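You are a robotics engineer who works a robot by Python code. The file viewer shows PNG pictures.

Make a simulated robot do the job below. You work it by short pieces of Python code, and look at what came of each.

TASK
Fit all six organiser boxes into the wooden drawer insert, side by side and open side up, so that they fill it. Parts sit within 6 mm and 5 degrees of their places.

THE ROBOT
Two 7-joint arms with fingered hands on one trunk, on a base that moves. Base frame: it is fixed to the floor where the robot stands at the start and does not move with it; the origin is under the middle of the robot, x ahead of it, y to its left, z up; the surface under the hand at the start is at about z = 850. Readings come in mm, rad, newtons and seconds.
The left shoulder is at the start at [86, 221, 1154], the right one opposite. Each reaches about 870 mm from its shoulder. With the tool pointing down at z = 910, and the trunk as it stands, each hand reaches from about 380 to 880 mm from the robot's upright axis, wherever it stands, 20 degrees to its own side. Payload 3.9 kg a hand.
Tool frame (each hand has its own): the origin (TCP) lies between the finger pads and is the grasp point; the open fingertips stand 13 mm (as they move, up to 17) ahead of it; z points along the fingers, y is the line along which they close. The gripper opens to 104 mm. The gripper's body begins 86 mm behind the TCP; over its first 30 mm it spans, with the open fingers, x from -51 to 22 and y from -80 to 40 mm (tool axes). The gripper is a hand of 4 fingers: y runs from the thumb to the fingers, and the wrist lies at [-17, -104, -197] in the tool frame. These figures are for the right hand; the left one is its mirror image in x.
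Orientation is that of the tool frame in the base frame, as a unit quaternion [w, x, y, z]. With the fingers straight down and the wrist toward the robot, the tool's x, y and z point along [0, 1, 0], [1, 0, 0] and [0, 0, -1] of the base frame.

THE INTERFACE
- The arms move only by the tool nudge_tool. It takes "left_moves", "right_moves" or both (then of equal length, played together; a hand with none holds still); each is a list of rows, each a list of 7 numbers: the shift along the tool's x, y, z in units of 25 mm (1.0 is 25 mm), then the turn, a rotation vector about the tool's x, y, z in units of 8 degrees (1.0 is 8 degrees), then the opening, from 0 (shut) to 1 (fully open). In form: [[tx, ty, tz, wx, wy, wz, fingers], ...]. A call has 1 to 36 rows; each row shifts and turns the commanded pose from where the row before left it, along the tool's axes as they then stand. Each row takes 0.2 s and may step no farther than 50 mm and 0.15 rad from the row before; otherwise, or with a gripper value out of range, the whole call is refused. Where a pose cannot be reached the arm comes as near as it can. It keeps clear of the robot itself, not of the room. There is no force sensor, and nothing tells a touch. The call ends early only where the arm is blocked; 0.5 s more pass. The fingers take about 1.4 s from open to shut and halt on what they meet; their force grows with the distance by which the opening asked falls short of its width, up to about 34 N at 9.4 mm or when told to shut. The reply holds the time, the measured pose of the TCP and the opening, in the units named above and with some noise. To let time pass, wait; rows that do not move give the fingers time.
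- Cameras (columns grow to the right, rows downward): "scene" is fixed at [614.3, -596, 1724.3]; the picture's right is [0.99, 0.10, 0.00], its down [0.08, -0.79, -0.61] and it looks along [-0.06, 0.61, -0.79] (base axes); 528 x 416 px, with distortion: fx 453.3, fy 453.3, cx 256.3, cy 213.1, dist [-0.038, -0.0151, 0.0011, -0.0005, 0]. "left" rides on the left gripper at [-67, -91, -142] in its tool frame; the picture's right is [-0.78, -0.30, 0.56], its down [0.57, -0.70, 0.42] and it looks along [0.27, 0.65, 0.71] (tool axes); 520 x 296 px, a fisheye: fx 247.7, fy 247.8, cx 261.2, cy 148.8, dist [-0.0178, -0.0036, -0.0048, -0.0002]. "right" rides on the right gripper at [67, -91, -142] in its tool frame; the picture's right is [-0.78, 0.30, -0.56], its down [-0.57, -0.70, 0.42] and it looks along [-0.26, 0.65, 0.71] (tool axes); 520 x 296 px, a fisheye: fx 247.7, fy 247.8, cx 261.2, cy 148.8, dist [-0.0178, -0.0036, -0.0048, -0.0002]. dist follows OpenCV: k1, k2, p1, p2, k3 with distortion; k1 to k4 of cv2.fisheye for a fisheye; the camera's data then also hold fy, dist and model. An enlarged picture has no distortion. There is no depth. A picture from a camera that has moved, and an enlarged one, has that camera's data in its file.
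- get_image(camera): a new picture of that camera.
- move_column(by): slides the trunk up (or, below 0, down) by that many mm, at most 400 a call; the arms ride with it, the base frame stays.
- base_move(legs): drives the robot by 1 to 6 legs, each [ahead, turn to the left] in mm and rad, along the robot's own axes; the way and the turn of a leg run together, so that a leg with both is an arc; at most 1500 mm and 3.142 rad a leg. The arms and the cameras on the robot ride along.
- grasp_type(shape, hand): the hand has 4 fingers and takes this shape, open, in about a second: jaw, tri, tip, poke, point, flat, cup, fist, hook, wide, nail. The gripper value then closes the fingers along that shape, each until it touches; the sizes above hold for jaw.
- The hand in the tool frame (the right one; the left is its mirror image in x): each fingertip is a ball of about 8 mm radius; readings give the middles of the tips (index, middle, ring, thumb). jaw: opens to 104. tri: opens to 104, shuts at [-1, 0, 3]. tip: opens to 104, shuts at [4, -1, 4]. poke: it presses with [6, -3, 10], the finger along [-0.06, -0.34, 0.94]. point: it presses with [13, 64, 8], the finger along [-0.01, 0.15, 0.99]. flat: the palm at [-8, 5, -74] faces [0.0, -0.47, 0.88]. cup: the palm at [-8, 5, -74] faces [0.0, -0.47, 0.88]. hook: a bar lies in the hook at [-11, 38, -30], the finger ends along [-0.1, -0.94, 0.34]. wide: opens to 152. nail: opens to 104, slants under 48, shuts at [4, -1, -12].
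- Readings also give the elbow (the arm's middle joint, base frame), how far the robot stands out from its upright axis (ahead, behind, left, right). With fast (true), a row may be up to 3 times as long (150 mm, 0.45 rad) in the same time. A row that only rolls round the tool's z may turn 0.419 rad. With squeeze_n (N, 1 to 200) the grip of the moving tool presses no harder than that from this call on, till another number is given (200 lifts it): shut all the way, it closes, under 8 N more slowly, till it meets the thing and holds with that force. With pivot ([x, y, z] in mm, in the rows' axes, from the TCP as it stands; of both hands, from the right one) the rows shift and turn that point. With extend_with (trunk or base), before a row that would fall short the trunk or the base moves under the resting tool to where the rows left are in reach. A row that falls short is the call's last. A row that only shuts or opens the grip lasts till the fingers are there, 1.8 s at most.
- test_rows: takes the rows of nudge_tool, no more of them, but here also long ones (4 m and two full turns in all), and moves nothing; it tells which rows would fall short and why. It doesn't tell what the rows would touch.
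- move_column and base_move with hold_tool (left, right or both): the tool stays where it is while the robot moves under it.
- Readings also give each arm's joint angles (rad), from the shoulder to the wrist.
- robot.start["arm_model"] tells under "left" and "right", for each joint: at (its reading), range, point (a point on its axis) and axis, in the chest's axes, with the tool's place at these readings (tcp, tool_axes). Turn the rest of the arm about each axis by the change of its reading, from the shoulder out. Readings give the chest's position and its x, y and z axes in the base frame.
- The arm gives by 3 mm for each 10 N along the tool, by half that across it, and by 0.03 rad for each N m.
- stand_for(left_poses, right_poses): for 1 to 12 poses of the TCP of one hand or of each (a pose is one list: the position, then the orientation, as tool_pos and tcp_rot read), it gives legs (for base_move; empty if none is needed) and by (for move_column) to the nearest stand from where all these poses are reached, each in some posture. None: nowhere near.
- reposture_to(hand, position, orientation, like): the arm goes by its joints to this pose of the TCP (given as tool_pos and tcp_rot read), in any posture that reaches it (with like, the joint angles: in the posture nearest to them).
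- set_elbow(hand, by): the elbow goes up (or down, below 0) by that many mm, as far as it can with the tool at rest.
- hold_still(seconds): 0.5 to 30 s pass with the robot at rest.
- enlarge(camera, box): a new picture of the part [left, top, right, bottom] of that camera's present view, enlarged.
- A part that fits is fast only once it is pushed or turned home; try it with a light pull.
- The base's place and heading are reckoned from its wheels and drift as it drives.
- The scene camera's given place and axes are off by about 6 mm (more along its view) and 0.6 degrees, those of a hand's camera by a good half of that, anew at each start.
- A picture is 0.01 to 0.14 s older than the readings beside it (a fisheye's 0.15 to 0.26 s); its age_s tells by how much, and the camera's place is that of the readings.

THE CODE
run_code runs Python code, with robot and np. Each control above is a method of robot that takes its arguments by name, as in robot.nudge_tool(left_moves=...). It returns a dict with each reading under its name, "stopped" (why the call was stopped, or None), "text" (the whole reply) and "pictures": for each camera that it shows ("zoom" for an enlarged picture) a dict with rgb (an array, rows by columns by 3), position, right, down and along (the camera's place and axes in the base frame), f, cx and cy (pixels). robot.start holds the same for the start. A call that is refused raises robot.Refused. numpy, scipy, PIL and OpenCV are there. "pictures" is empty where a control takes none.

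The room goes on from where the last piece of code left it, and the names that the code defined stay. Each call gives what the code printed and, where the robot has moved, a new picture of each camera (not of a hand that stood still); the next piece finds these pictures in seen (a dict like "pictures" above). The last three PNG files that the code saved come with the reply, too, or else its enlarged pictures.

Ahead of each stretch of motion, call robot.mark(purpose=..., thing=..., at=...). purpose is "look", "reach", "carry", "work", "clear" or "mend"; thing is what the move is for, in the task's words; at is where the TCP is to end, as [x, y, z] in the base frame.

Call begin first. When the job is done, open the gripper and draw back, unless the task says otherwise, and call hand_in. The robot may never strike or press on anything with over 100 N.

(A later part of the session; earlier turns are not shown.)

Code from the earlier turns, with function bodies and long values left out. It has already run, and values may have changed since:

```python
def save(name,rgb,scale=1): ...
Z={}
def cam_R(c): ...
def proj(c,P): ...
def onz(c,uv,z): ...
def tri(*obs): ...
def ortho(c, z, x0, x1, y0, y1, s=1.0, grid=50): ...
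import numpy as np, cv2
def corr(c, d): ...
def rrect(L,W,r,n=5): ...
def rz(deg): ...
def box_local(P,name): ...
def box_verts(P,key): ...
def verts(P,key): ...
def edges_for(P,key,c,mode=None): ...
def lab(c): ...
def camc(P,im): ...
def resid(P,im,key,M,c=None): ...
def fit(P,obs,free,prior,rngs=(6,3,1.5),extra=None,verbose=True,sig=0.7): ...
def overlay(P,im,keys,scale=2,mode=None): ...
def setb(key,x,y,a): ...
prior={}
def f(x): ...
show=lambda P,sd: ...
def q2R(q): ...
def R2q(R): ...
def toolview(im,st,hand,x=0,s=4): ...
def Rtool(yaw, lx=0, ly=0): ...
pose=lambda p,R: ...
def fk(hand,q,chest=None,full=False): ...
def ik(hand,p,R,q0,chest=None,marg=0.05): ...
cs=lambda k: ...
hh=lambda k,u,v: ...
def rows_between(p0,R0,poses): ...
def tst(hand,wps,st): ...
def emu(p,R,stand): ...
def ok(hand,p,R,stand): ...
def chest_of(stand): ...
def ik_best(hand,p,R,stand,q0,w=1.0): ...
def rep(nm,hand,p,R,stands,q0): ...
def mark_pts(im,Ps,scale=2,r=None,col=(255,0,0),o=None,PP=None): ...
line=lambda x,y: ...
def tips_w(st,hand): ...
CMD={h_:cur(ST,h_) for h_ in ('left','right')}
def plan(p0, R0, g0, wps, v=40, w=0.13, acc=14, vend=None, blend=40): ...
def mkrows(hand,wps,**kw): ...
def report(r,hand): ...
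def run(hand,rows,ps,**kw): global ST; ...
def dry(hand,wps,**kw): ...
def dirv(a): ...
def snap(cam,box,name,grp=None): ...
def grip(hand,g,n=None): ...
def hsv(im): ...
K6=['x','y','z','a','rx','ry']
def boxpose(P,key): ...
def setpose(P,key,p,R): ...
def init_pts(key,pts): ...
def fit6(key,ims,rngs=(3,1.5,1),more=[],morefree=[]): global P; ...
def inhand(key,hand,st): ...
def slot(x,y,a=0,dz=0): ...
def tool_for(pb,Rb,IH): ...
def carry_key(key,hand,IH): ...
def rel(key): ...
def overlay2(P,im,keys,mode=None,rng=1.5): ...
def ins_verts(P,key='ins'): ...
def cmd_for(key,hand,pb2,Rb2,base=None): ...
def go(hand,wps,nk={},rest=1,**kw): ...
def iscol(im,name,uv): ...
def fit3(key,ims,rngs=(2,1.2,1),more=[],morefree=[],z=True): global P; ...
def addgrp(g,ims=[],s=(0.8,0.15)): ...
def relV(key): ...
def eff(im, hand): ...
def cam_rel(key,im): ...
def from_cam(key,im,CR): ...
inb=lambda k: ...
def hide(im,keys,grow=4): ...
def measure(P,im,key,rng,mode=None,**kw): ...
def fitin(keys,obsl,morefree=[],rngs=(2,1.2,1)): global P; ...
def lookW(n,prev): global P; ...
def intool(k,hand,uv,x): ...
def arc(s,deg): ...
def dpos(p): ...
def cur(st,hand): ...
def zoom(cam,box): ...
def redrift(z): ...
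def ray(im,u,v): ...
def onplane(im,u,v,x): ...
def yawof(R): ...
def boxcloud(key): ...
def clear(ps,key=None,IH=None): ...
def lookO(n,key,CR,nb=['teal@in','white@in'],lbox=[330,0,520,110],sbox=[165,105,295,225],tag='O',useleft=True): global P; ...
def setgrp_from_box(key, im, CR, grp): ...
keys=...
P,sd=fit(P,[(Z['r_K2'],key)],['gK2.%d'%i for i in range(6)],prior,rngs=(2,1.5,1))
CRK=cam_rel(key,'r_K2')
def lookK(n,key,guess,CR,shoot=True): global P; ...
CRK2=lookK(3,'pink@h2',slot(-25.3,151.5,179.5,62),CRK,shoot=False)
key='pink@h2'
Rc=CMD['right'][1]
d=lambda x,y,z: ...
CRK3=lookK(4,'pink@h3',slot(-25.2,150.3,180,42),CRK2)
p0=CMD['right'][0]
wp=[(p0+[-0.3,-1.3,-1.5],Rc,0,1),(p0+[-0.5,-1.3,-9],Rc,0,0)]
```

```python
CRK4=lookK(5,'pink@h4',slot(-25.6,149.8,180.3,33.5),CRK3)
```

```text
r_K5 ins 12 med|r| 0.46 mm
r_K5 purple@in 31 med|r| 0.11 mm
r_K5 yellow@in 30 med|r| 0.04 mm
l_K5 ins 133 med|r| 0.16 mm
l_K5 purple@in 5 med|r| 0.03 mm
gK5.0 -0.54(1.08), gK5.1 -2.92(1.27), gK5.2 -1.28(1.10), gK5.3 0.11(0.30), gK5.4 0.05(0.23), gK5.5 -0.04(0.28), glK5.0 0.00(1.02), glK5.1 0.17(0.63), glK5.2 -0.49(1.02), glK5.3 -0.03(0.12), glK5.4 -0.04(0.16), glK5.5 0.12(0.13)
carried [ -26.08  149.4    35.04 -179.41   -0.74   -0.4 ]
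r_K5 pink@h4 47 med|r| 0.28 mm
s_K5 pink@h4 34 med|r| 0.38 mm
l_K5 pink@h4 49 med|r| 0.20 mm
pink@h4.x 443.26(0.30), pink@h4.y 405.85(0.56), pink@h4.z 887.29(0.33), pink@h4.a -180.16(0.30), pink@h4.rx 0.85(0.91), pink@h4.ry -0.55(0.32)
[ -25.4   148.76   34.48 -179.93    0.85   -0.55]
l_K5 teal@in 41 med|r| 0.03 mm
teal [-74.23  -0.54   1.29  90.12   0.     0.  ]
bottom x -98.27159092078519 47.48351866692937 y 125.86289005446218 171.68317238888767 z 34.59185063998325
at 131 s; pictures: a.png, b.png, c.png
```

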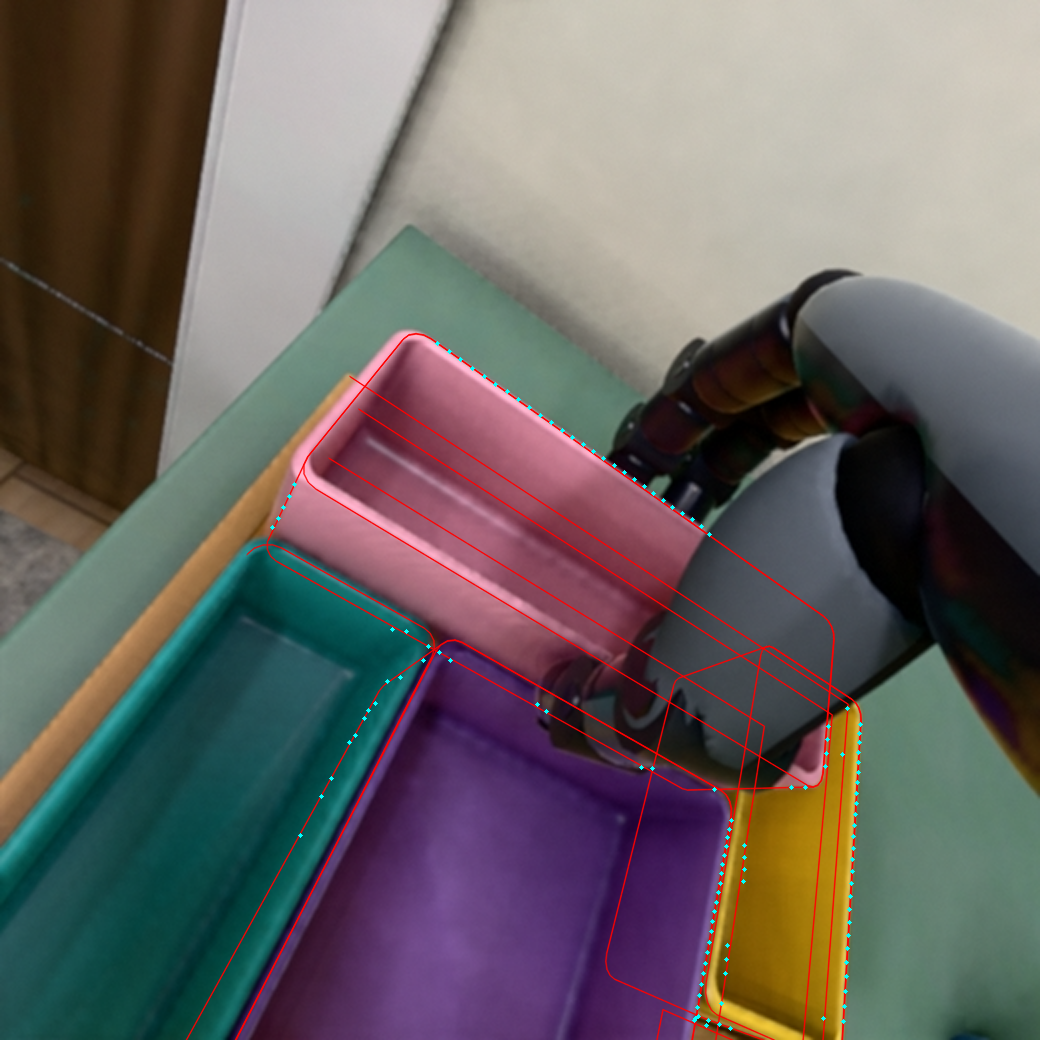

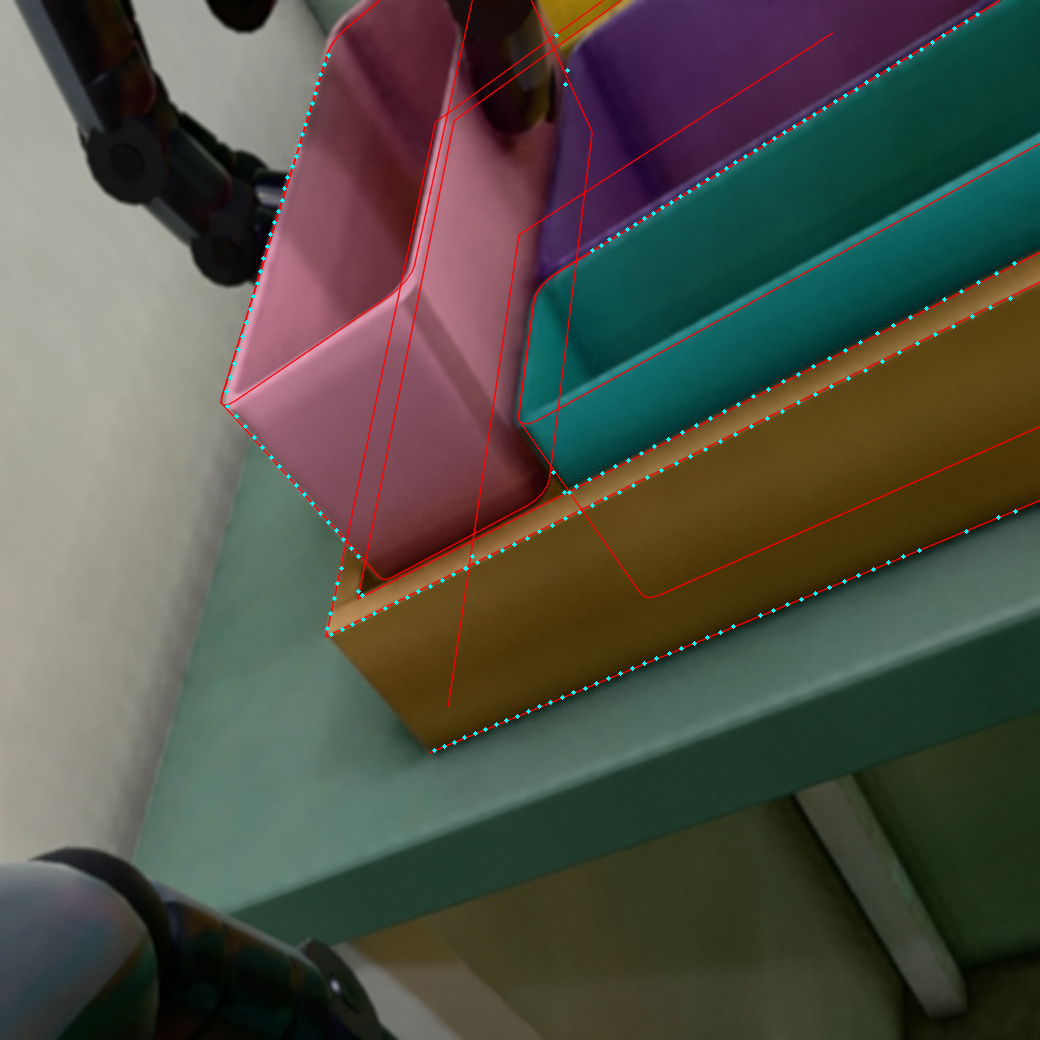

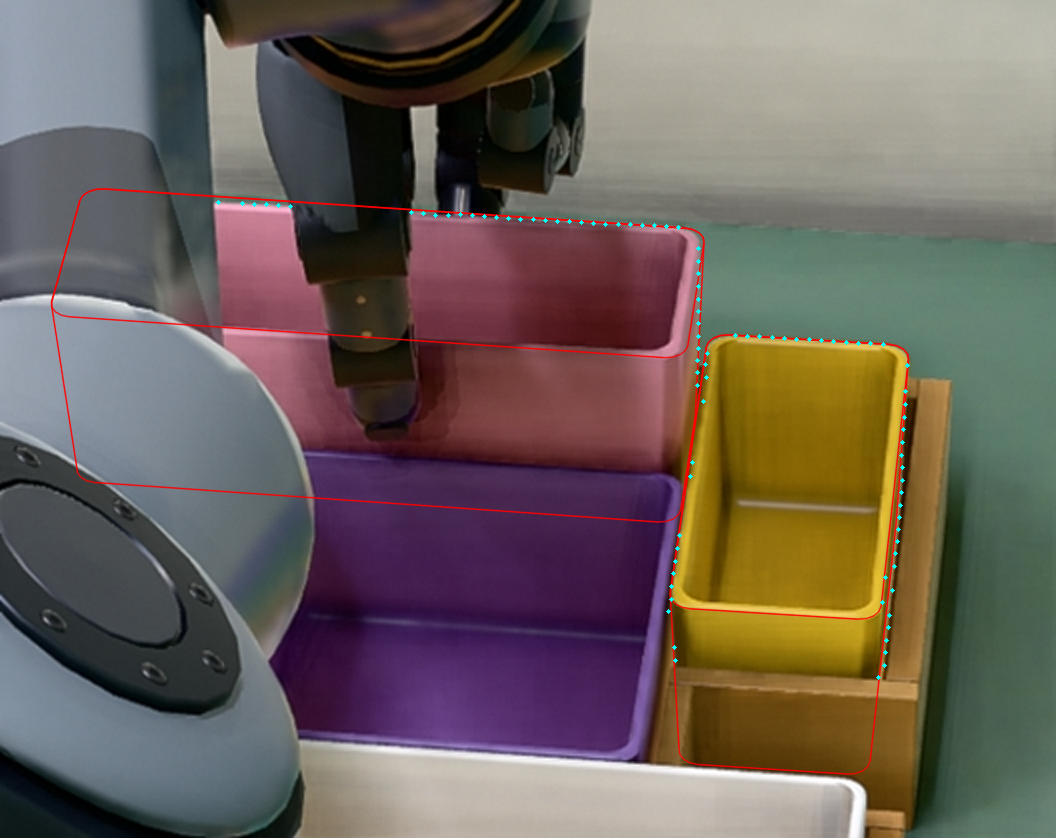

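```python
p0=CMD['right'][0]
wp=[(p0+[0.6,1.7,-6],Rc,0,2),(p0+[0.6,1.7,-15],Rc,0)]
r=go('right',wp,v=5,acc=3,vend=3,rest=1)
snap('left',[190,0,350,95],'l_K6'); snap('scene',[195,75,285,145],'s_K6'); Z['l_K6']['grp']='glK5'
key='pink@h5'; setpose(P,key,*slot(-25.3,150.5,180,19)); fit6(key,['l_K6','s_K6'],rngs=(2.5,1.5,1)); print(rel(key))
save('a.png',overlay2(P,Z['l_K6'],[key,'ins'])); save('b.png',overlay2(P,Z['s_K6'],[key]))
```

```text
6 rows
t 132.0 right pos [448.92 410.   918.1 ] err [2.25 2.62 0.89] rot err deg [-0.11 -0.11 -0.51] grip 41.6 stopped None
   q [0.84, 0.213, -1.297, 1.321, 0.695, -0.744, 0.288] elbow [438.7, -41.2, 1191.2] chest [67.0, 16.8, 1377.7]
l_K6 pink@h5 52 med|r| 0.08 mm
s_K6 pink@h5 41 med|r| 0.05 mm
pink@h5.x 443.90(0.36), pink@h5.y 407.67(0.97), pink@h5.z 871.90(0.39), pink@h5.a 179.06(0.30), pink@h5.rx -1.13(1.54), pink@h5.ry 0.44(0.23)
[-24.76 150.58  19.09 179.3   -1.13   0.44]
at 132 s; pictures: scene, right, a.png, b.png
```

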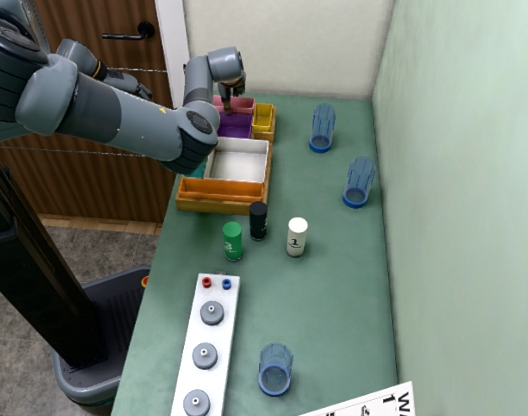

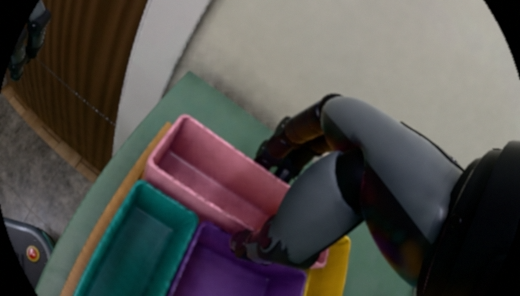

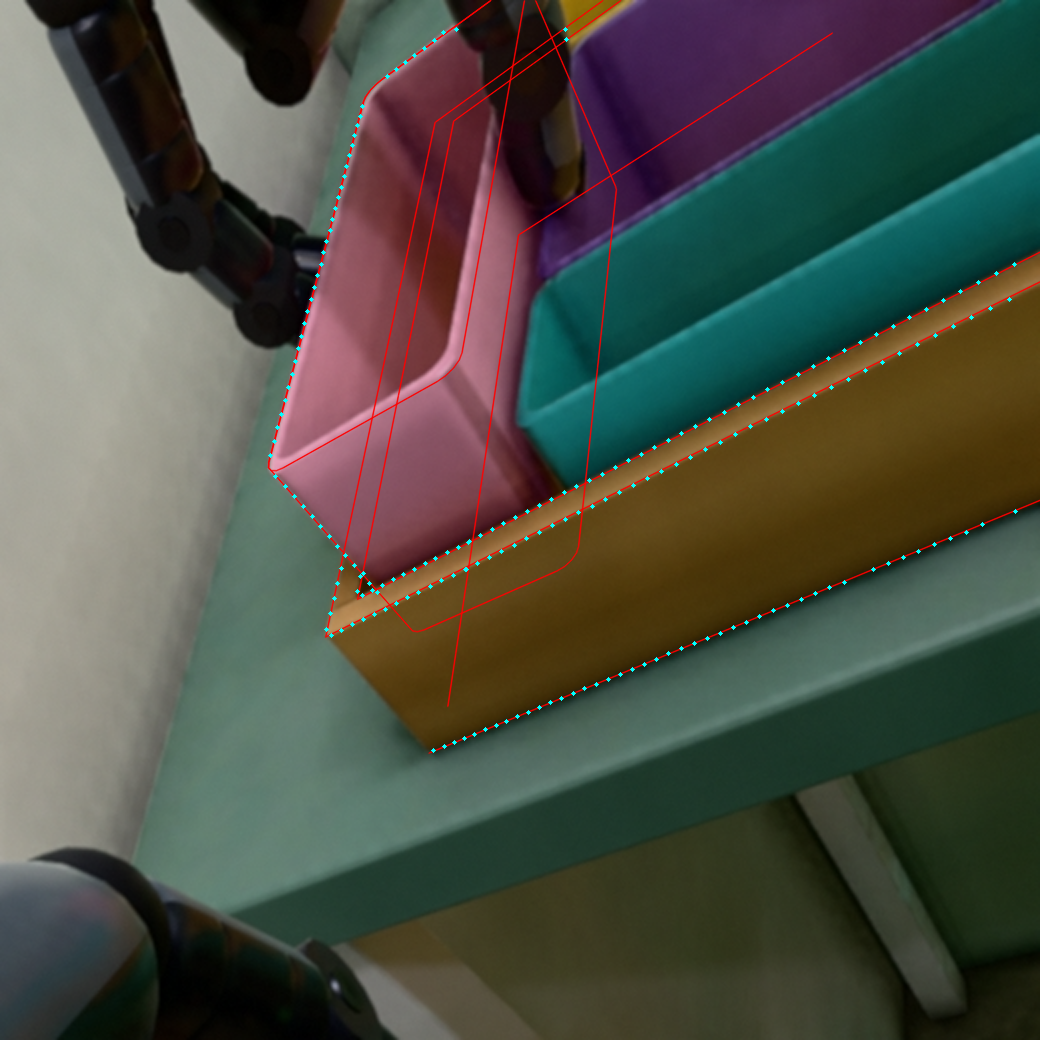

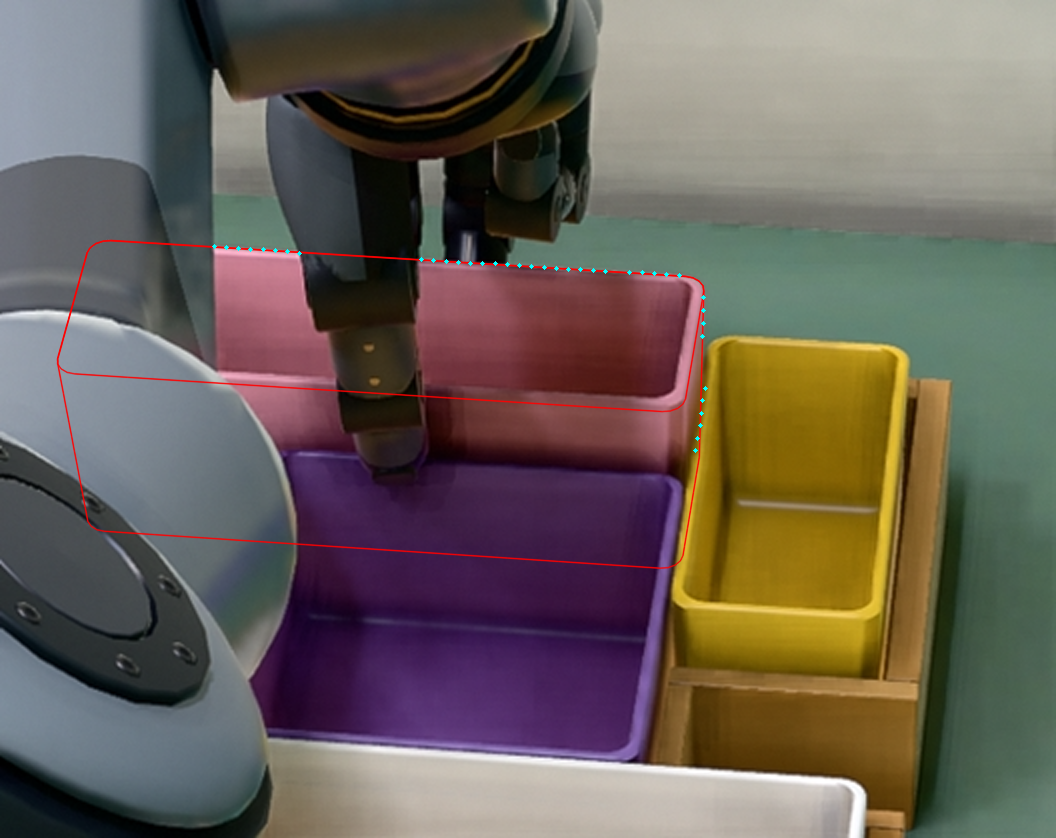

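```python
robot.mark(purpose='clear',thing='pink organiser box',at=[float(v) for v in CMD['right'][0]+[0,0,100]])
r=grip('right',0.56)
snap('left',[190,0,350,95],'l_K7'); snap('scene',[195,75,285,145],'s_K7'); Z['l_K7']['grp']='glK5'
key='pink@in'; setpose(P,key,*slot(-25.3,150.5,180,1.3))
save('a.png',overlay(P,Z['l_K7'],[key,'ins'])); save('b.png',overlay(P,Z['s_K7'],[key]))
```

```text
t 133.3 right pos [448.92 410.1  918.3 ] err [2.25 2.72 1.09] rot err deg [-0.11 -0.11 -0.51] grip 57.9 stopped None
   q [0.84, 0.213, -1.297, 1.321, 0.695, -0.744, 0.288] elbow [438.7, -41.2, 1191.2] chest [67.0, 16.7, 1377.7]
[[10.3, 36.8, 4.0], [-10.3, 37.3, 4.0], [-30.2, -6.4, -55.1], [0.2, -38.0, 2.8]]
at 133 s; pictures: scene, right, a.png, b.png
```

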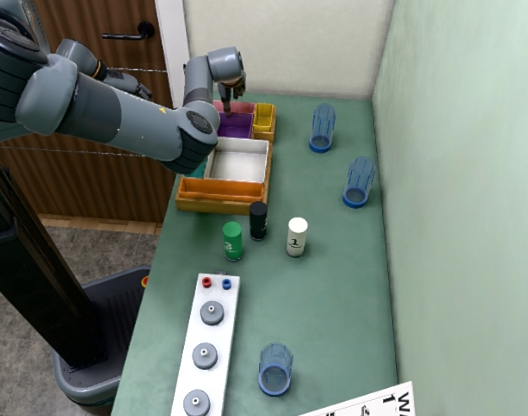

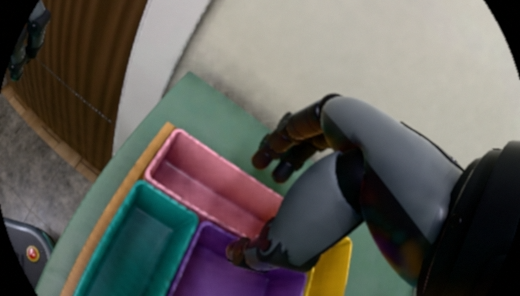

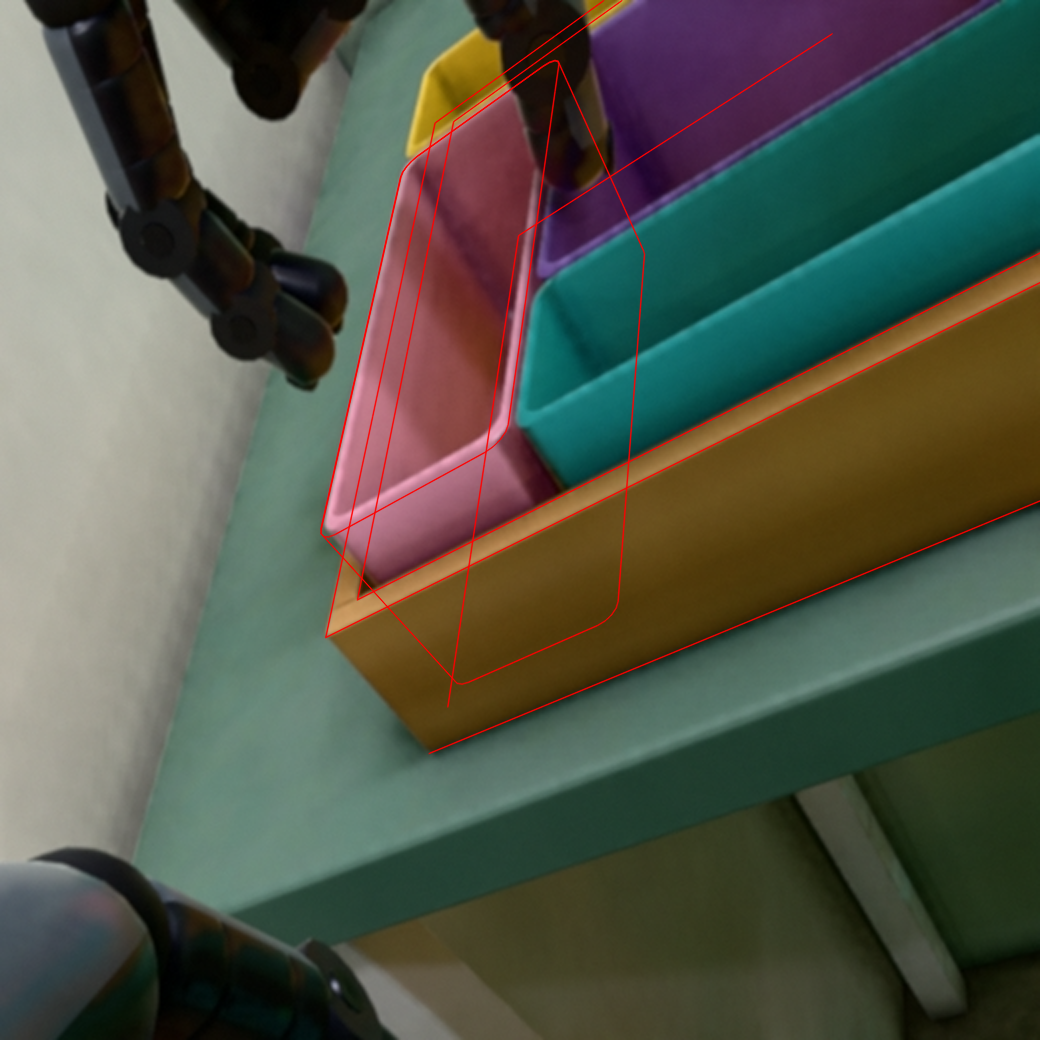

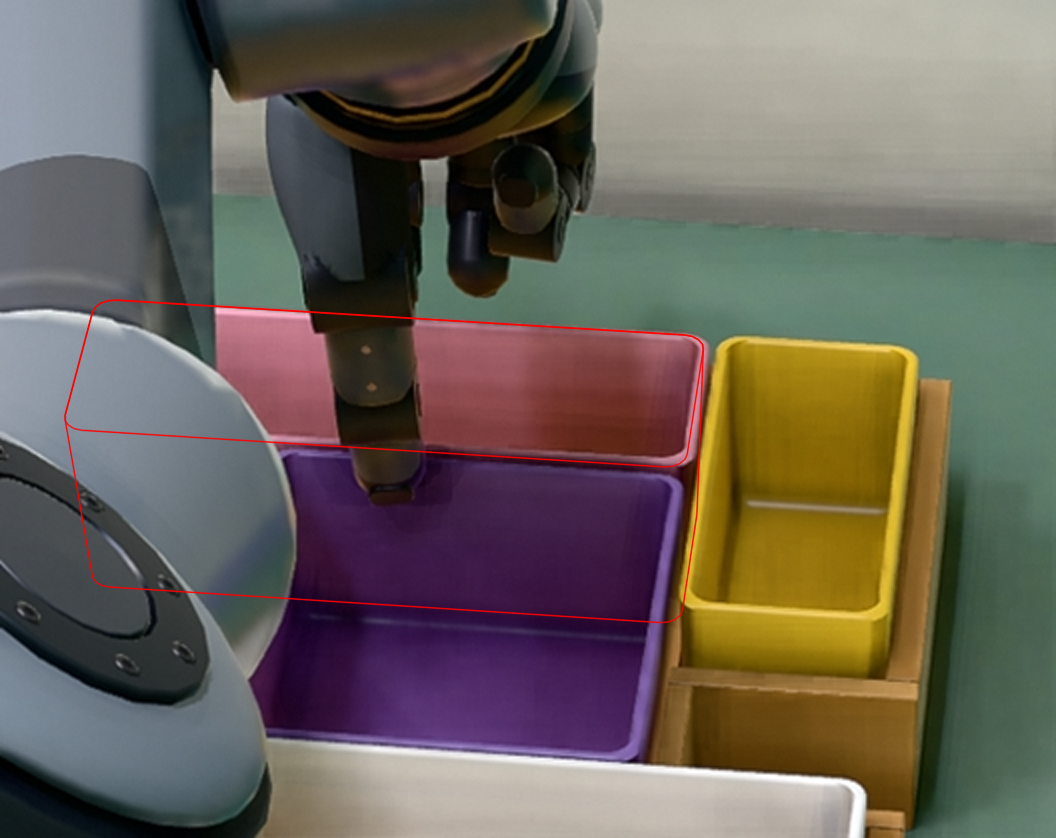

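```python
p0,R0=CMD['right']
pe=np.array([470,40,1070.])
wp=[(p0+[0,0,60],R0,0.6,35),(np.array([455,270,1050.]),Rtool(85),0.9,80),(pe,Rtool(70),1.0)]
dry('right',wp,v=42,acc=12)
robot.mark(purpose='clear',thing='pink organiser box',at=[float(v) for v in pe])
r=go('right',wp,v=42,acc=12,rest=2)
snap('right',[120,20,330,200],'r_F'); snap('scene',[165,95,295,220],'s_F'); snap('left',[220,0,500,110],'l_F')
if 'pink@in' not in keys: keys=keys+['pink@in']
save('a.png',Z['r_F']['rgb'],2); save('b.png',Z['s_F']['rgb'],2); save('c.png',Z['l_F']['rgb'],2)
```

```text
14 right hand would fall short: row 12, 13, 14 (row 12: the arm would meet the robot's body; short by 4.0 mm and 0.0 rad; another posture of the arm reaches the last pose; with extend_with the robot looks for a place from which the rows are in reach)
right fingertips at the last pose, as now bent (base frame): [[471.0, 75.0, 1067.0], [491.0, 68.0, 1067.0], [493.0, 21.0, 1126.0], [454.0, 2.0, 1068.0]]
16 rows
t 137.3 right pos [ 469.8    68.65 1067.6 ] err [-0.2  28.65 -2.4 ] rot err deg [-0.04 -0.23  1.45] grip 101.2 stopped None
   q [-0.312, -0.129, -0.283, 2.513, 0.192, -1.724, -0.581] elbow [157.8, -132.7, 1093.8] chest [65.6, 16.0, 1376.8]
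clock: 137.3
left_tool_pos: [174.2, 375.6, 891.7]
left_tcp_rot: [0.001, 0.517, 0.856, -0.002]
left_grip_width: 62.7
left_shape: tri
left_fingertips: [[-10.1, 39.4, 4.3], [10.9, 40.4, 3.0], [29.3, -7.5, -53.9], [-0.2, -39.5, 3.0]]
left_joint angles: [-0.904, 0.745, -0.412, 2.238, -0.353, -0.592, 0.897]
left_elbow: [-234.2, 293.3, 1239.8]
right_tool_pos: [467.2, 64.3, 1067.6]
right_tcp_rot: [0.002, 0.165, 0.986, 0.0]
right_grip_width: 101.2
right_shape: tri
right_fingertips: [[12.4, 58.9, 2.9], [-10.5, 60.0, 4.3], [-30.3, -6.9, -54.7], [0.2, -60.5, 0.8]]
right_joint angles: [-0.312, -0.129, -0.283, 2.513, 0.192, -1.724, -0.581]
right_elbow: [157.8, -132.7, 1093.8]
right hand out of reach, approached as far as the arm can: row 13 (row 13: the arm would meet the robot's body; short by 19.0 mm and 0.017 rad)
right joints allow a turn about the tool's z of: [0.0, -4.014]
trunk travel left (down, up): [-830.0, 110.0]
robot x, y, heading: [65.8, 14.9, 0.481]
stands out: [447.0, 242.0, 460.0, 289.0]
chest position: [65.6, 16.0, 1376.8]
chest axes: [[0.8862, 0.4634, 0.0001], [-0.4634, 0.8862, -0.0001], [-0.0001, 0.0, 1.0]]
at 137 s; pictures: scene, right, a.png, b.png, c.png
```

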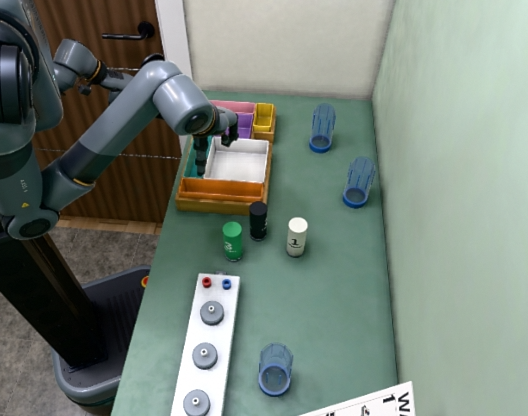

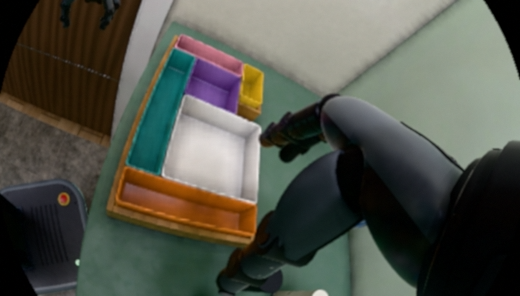

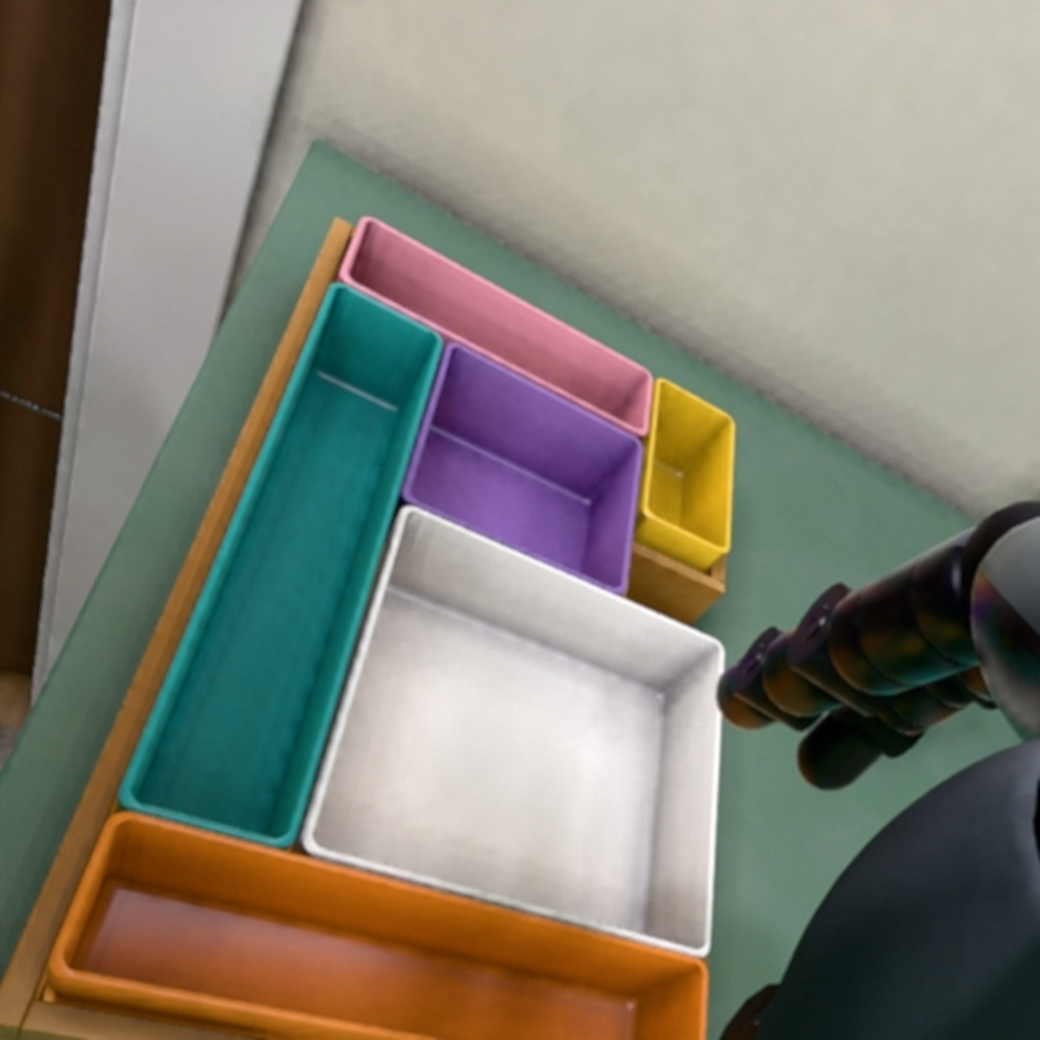

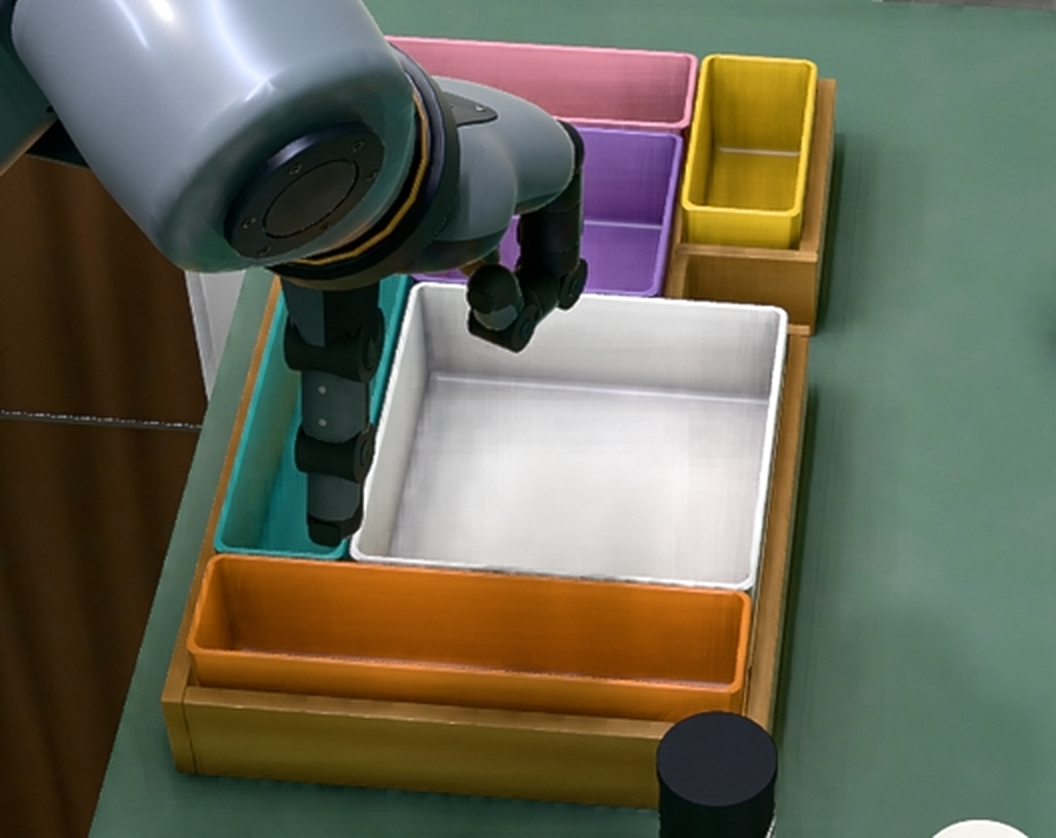

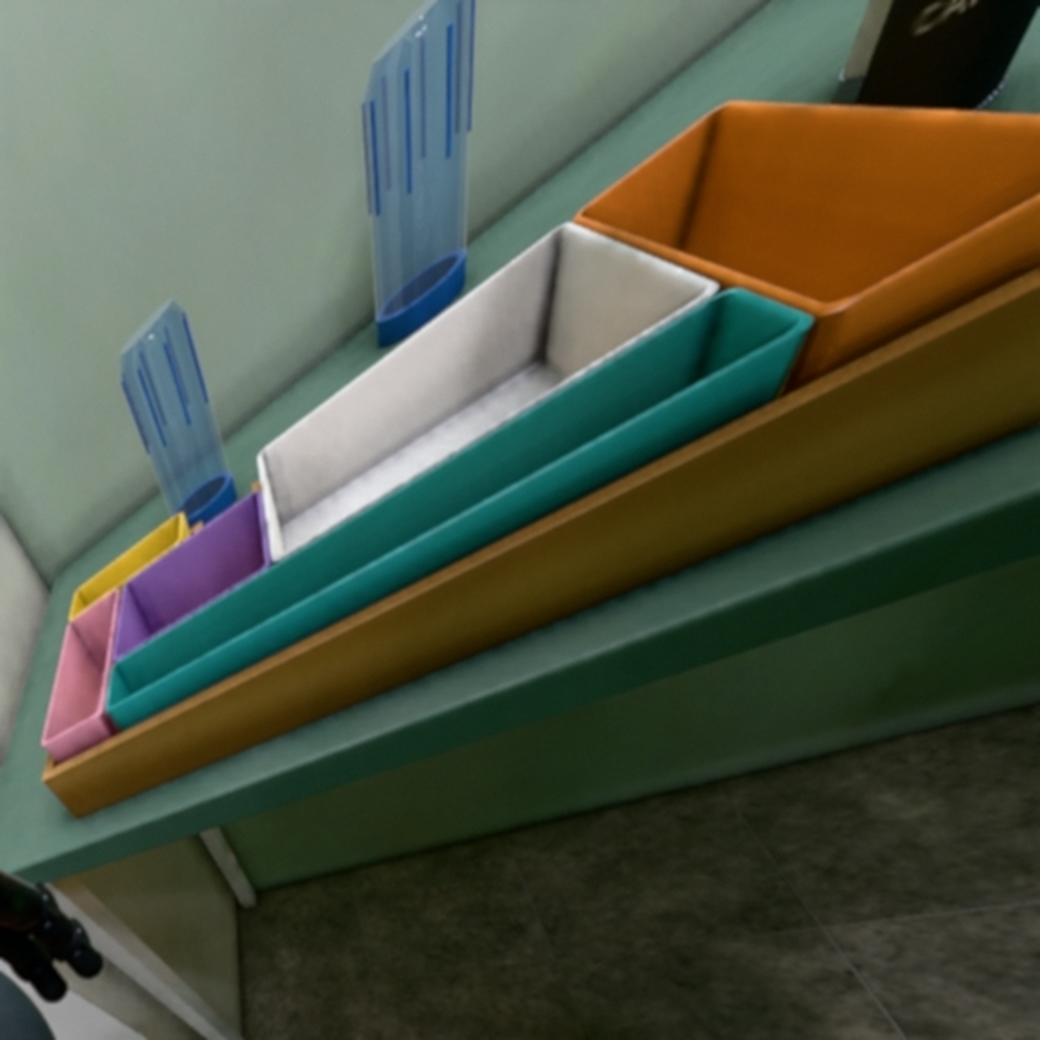

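```python
snap('right',[90,20,290,260],'r_F2')
gw=addgrp('gF',['r_F','r_F2'],s=(3,.4)); gl=addgrp('glF',['l_F'],s=(1.5,.25))
nom={'purple@in':(0,75,0),'teal@in':(-75,0,90),'yellow@in':(75,125,90),'white@in':(25,-50,90),'orange@in':(0,-150,180),'pink@in':(-25,150,180)}
for k,v in {'purple@in':(-0.4,74.8,0),'teal@in':(-75,0.3,90),'yellow@in':(76,126.3,90),'white@in':(25.4,-49.3,90),'orange@in':(-0.3,-148.5,180),'pink@in':(-24.4,150.3,180)}.items(): setpose(P,k,*slot(*v,1.3))
P,sd=fit(P,[(Z[s],k) for s in ('r_F','r_F2','l_F') for k in keys+['ins']],gw+gl,prior,rngs=(5,3,1.5),verbose=False)
for k in keys: prior[k+'.z']=(P['zt']+P['ft']+1.3,5); prior[k+'.rx']=(0,3); prior[k+'.ry']=(0,3)
P,sd=fit(P,[(Z[s],k) for s in ('r_F','r_F2','l_F','s_F') for k in keys]+[(Z[s],'ins') for s in ('r_F','r_F2','l_F')],[k+'.'+s for k in keys for s in K6]+gw+gl,prior,rngs=(1.5,1.2,1),verbose=False)
for k in keys:
    q=rel(k); print('%-10s dx %.1f dy %.1f dz %.1f yaw %.1f tilt %.1f %.1f'%(k,q[0]-nom[k][0],q[1]-nom[k][1],q[2]-1.3,(q[3]-nom[k][2]+90)%180-90,q[4],q[5]))
save('a.png',overlay(P,Z['r_F2'],keys)); save('b.png',overlay(P,Z['s_F'],keys+['ins']))
now=robot.get_image(camera='scene')['pictures']['scene']['rgb']; save('c.png',np.hstack([robot.start['pictures']['scene']['rgb'],now]),1.5)
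```

```text
purple@in  dx -0.2 dy 0.5 dz 0.4 yaw -0.2 tilt 0.0 0.3
teal@in    dx 0.0 dy -0.1 dz 0.4 yaw -0.2 tilt -0.6 0.0
yellow@in  dx 0.1 dy 0.8 dz 1.0 yaw -0.0 tilt 1.3 0.3
white@in   dx 0.0 dy 0.5 dz 0.3 yaw -0.2 tilt -0.0 0.4
orange@in  dx -0.3 dy 0.5 dz 0.2 yaw 0.1 tilt 0.4 -0.1
pink@in    dx 1.6 dy 0.7 dz 0.2 yaw 0.2 tilt -0.1 0.2
at 137 s; pictures: a.png, b.png, c.png
```

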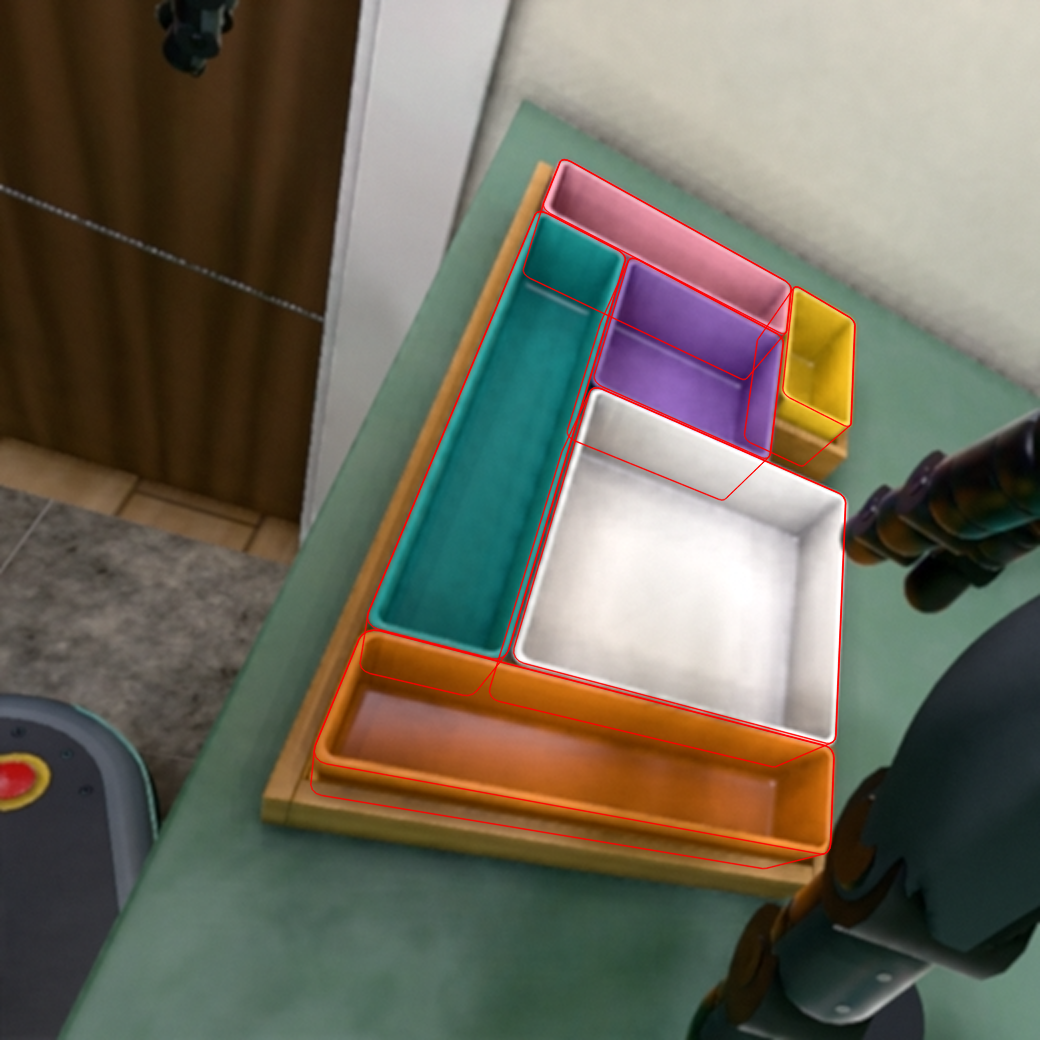

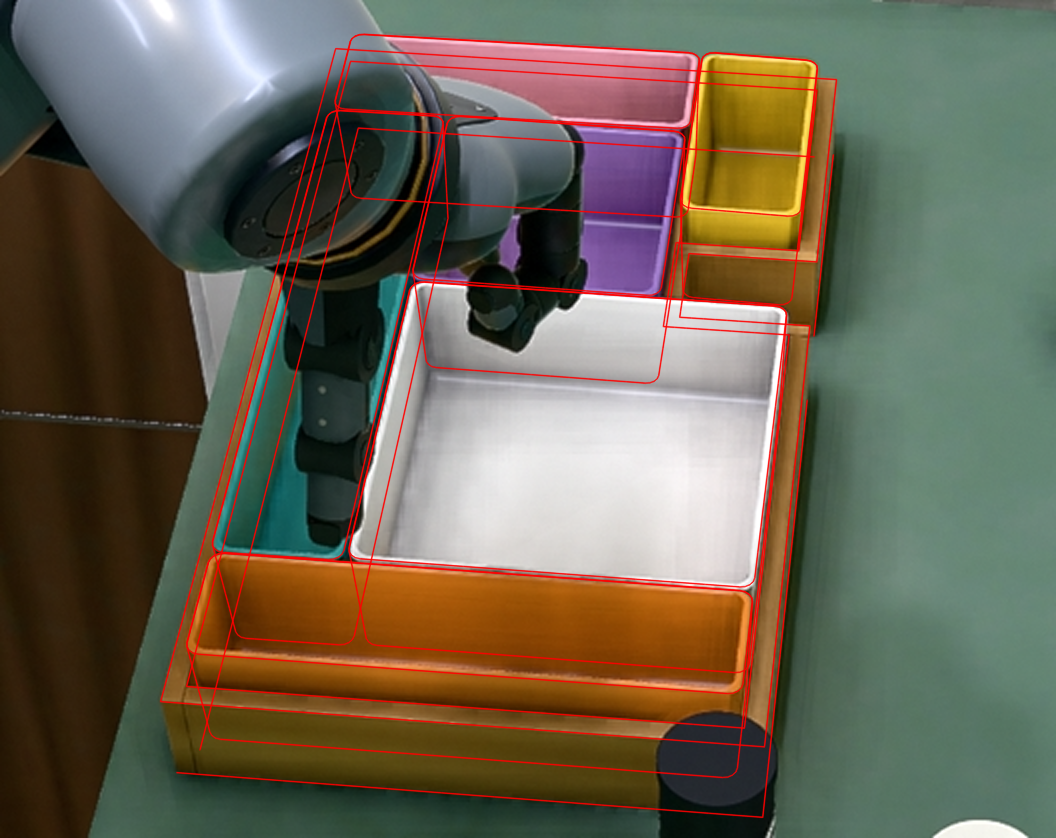

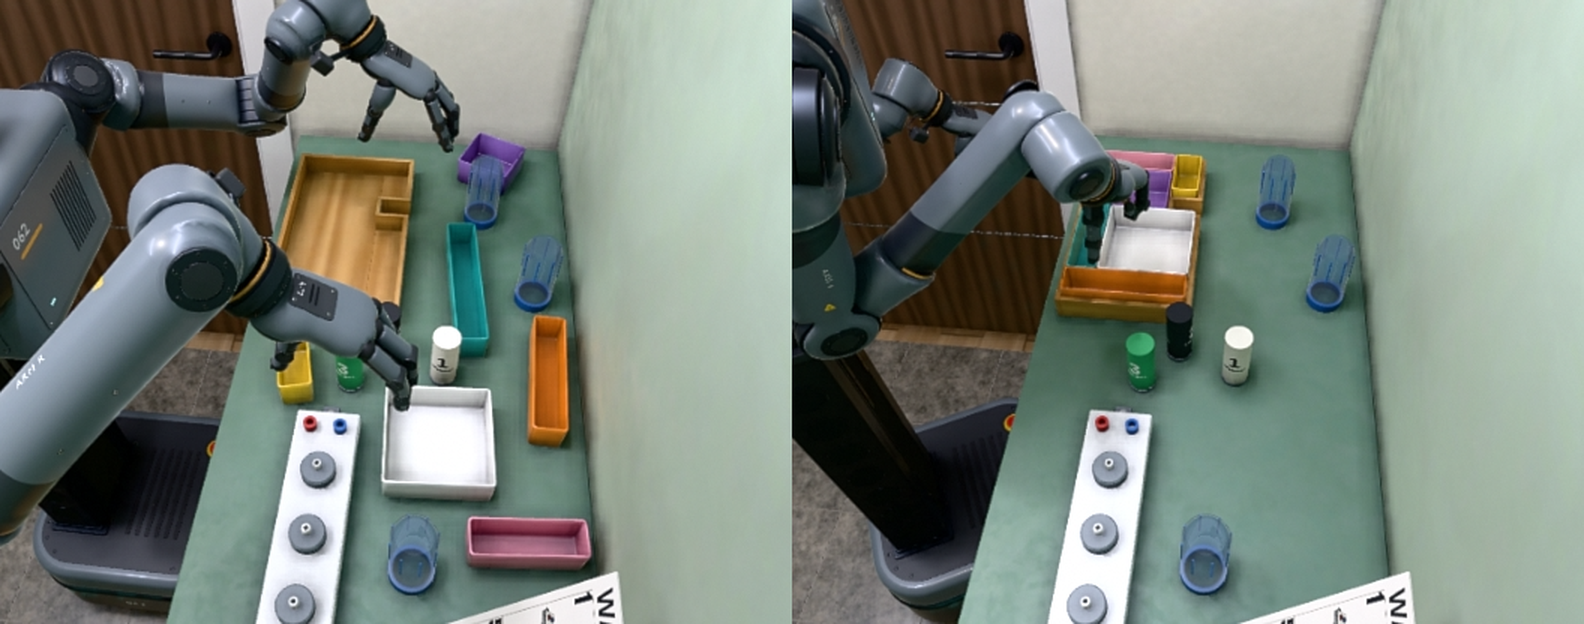

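Request:
hand_in()

```text
Handed in.
```

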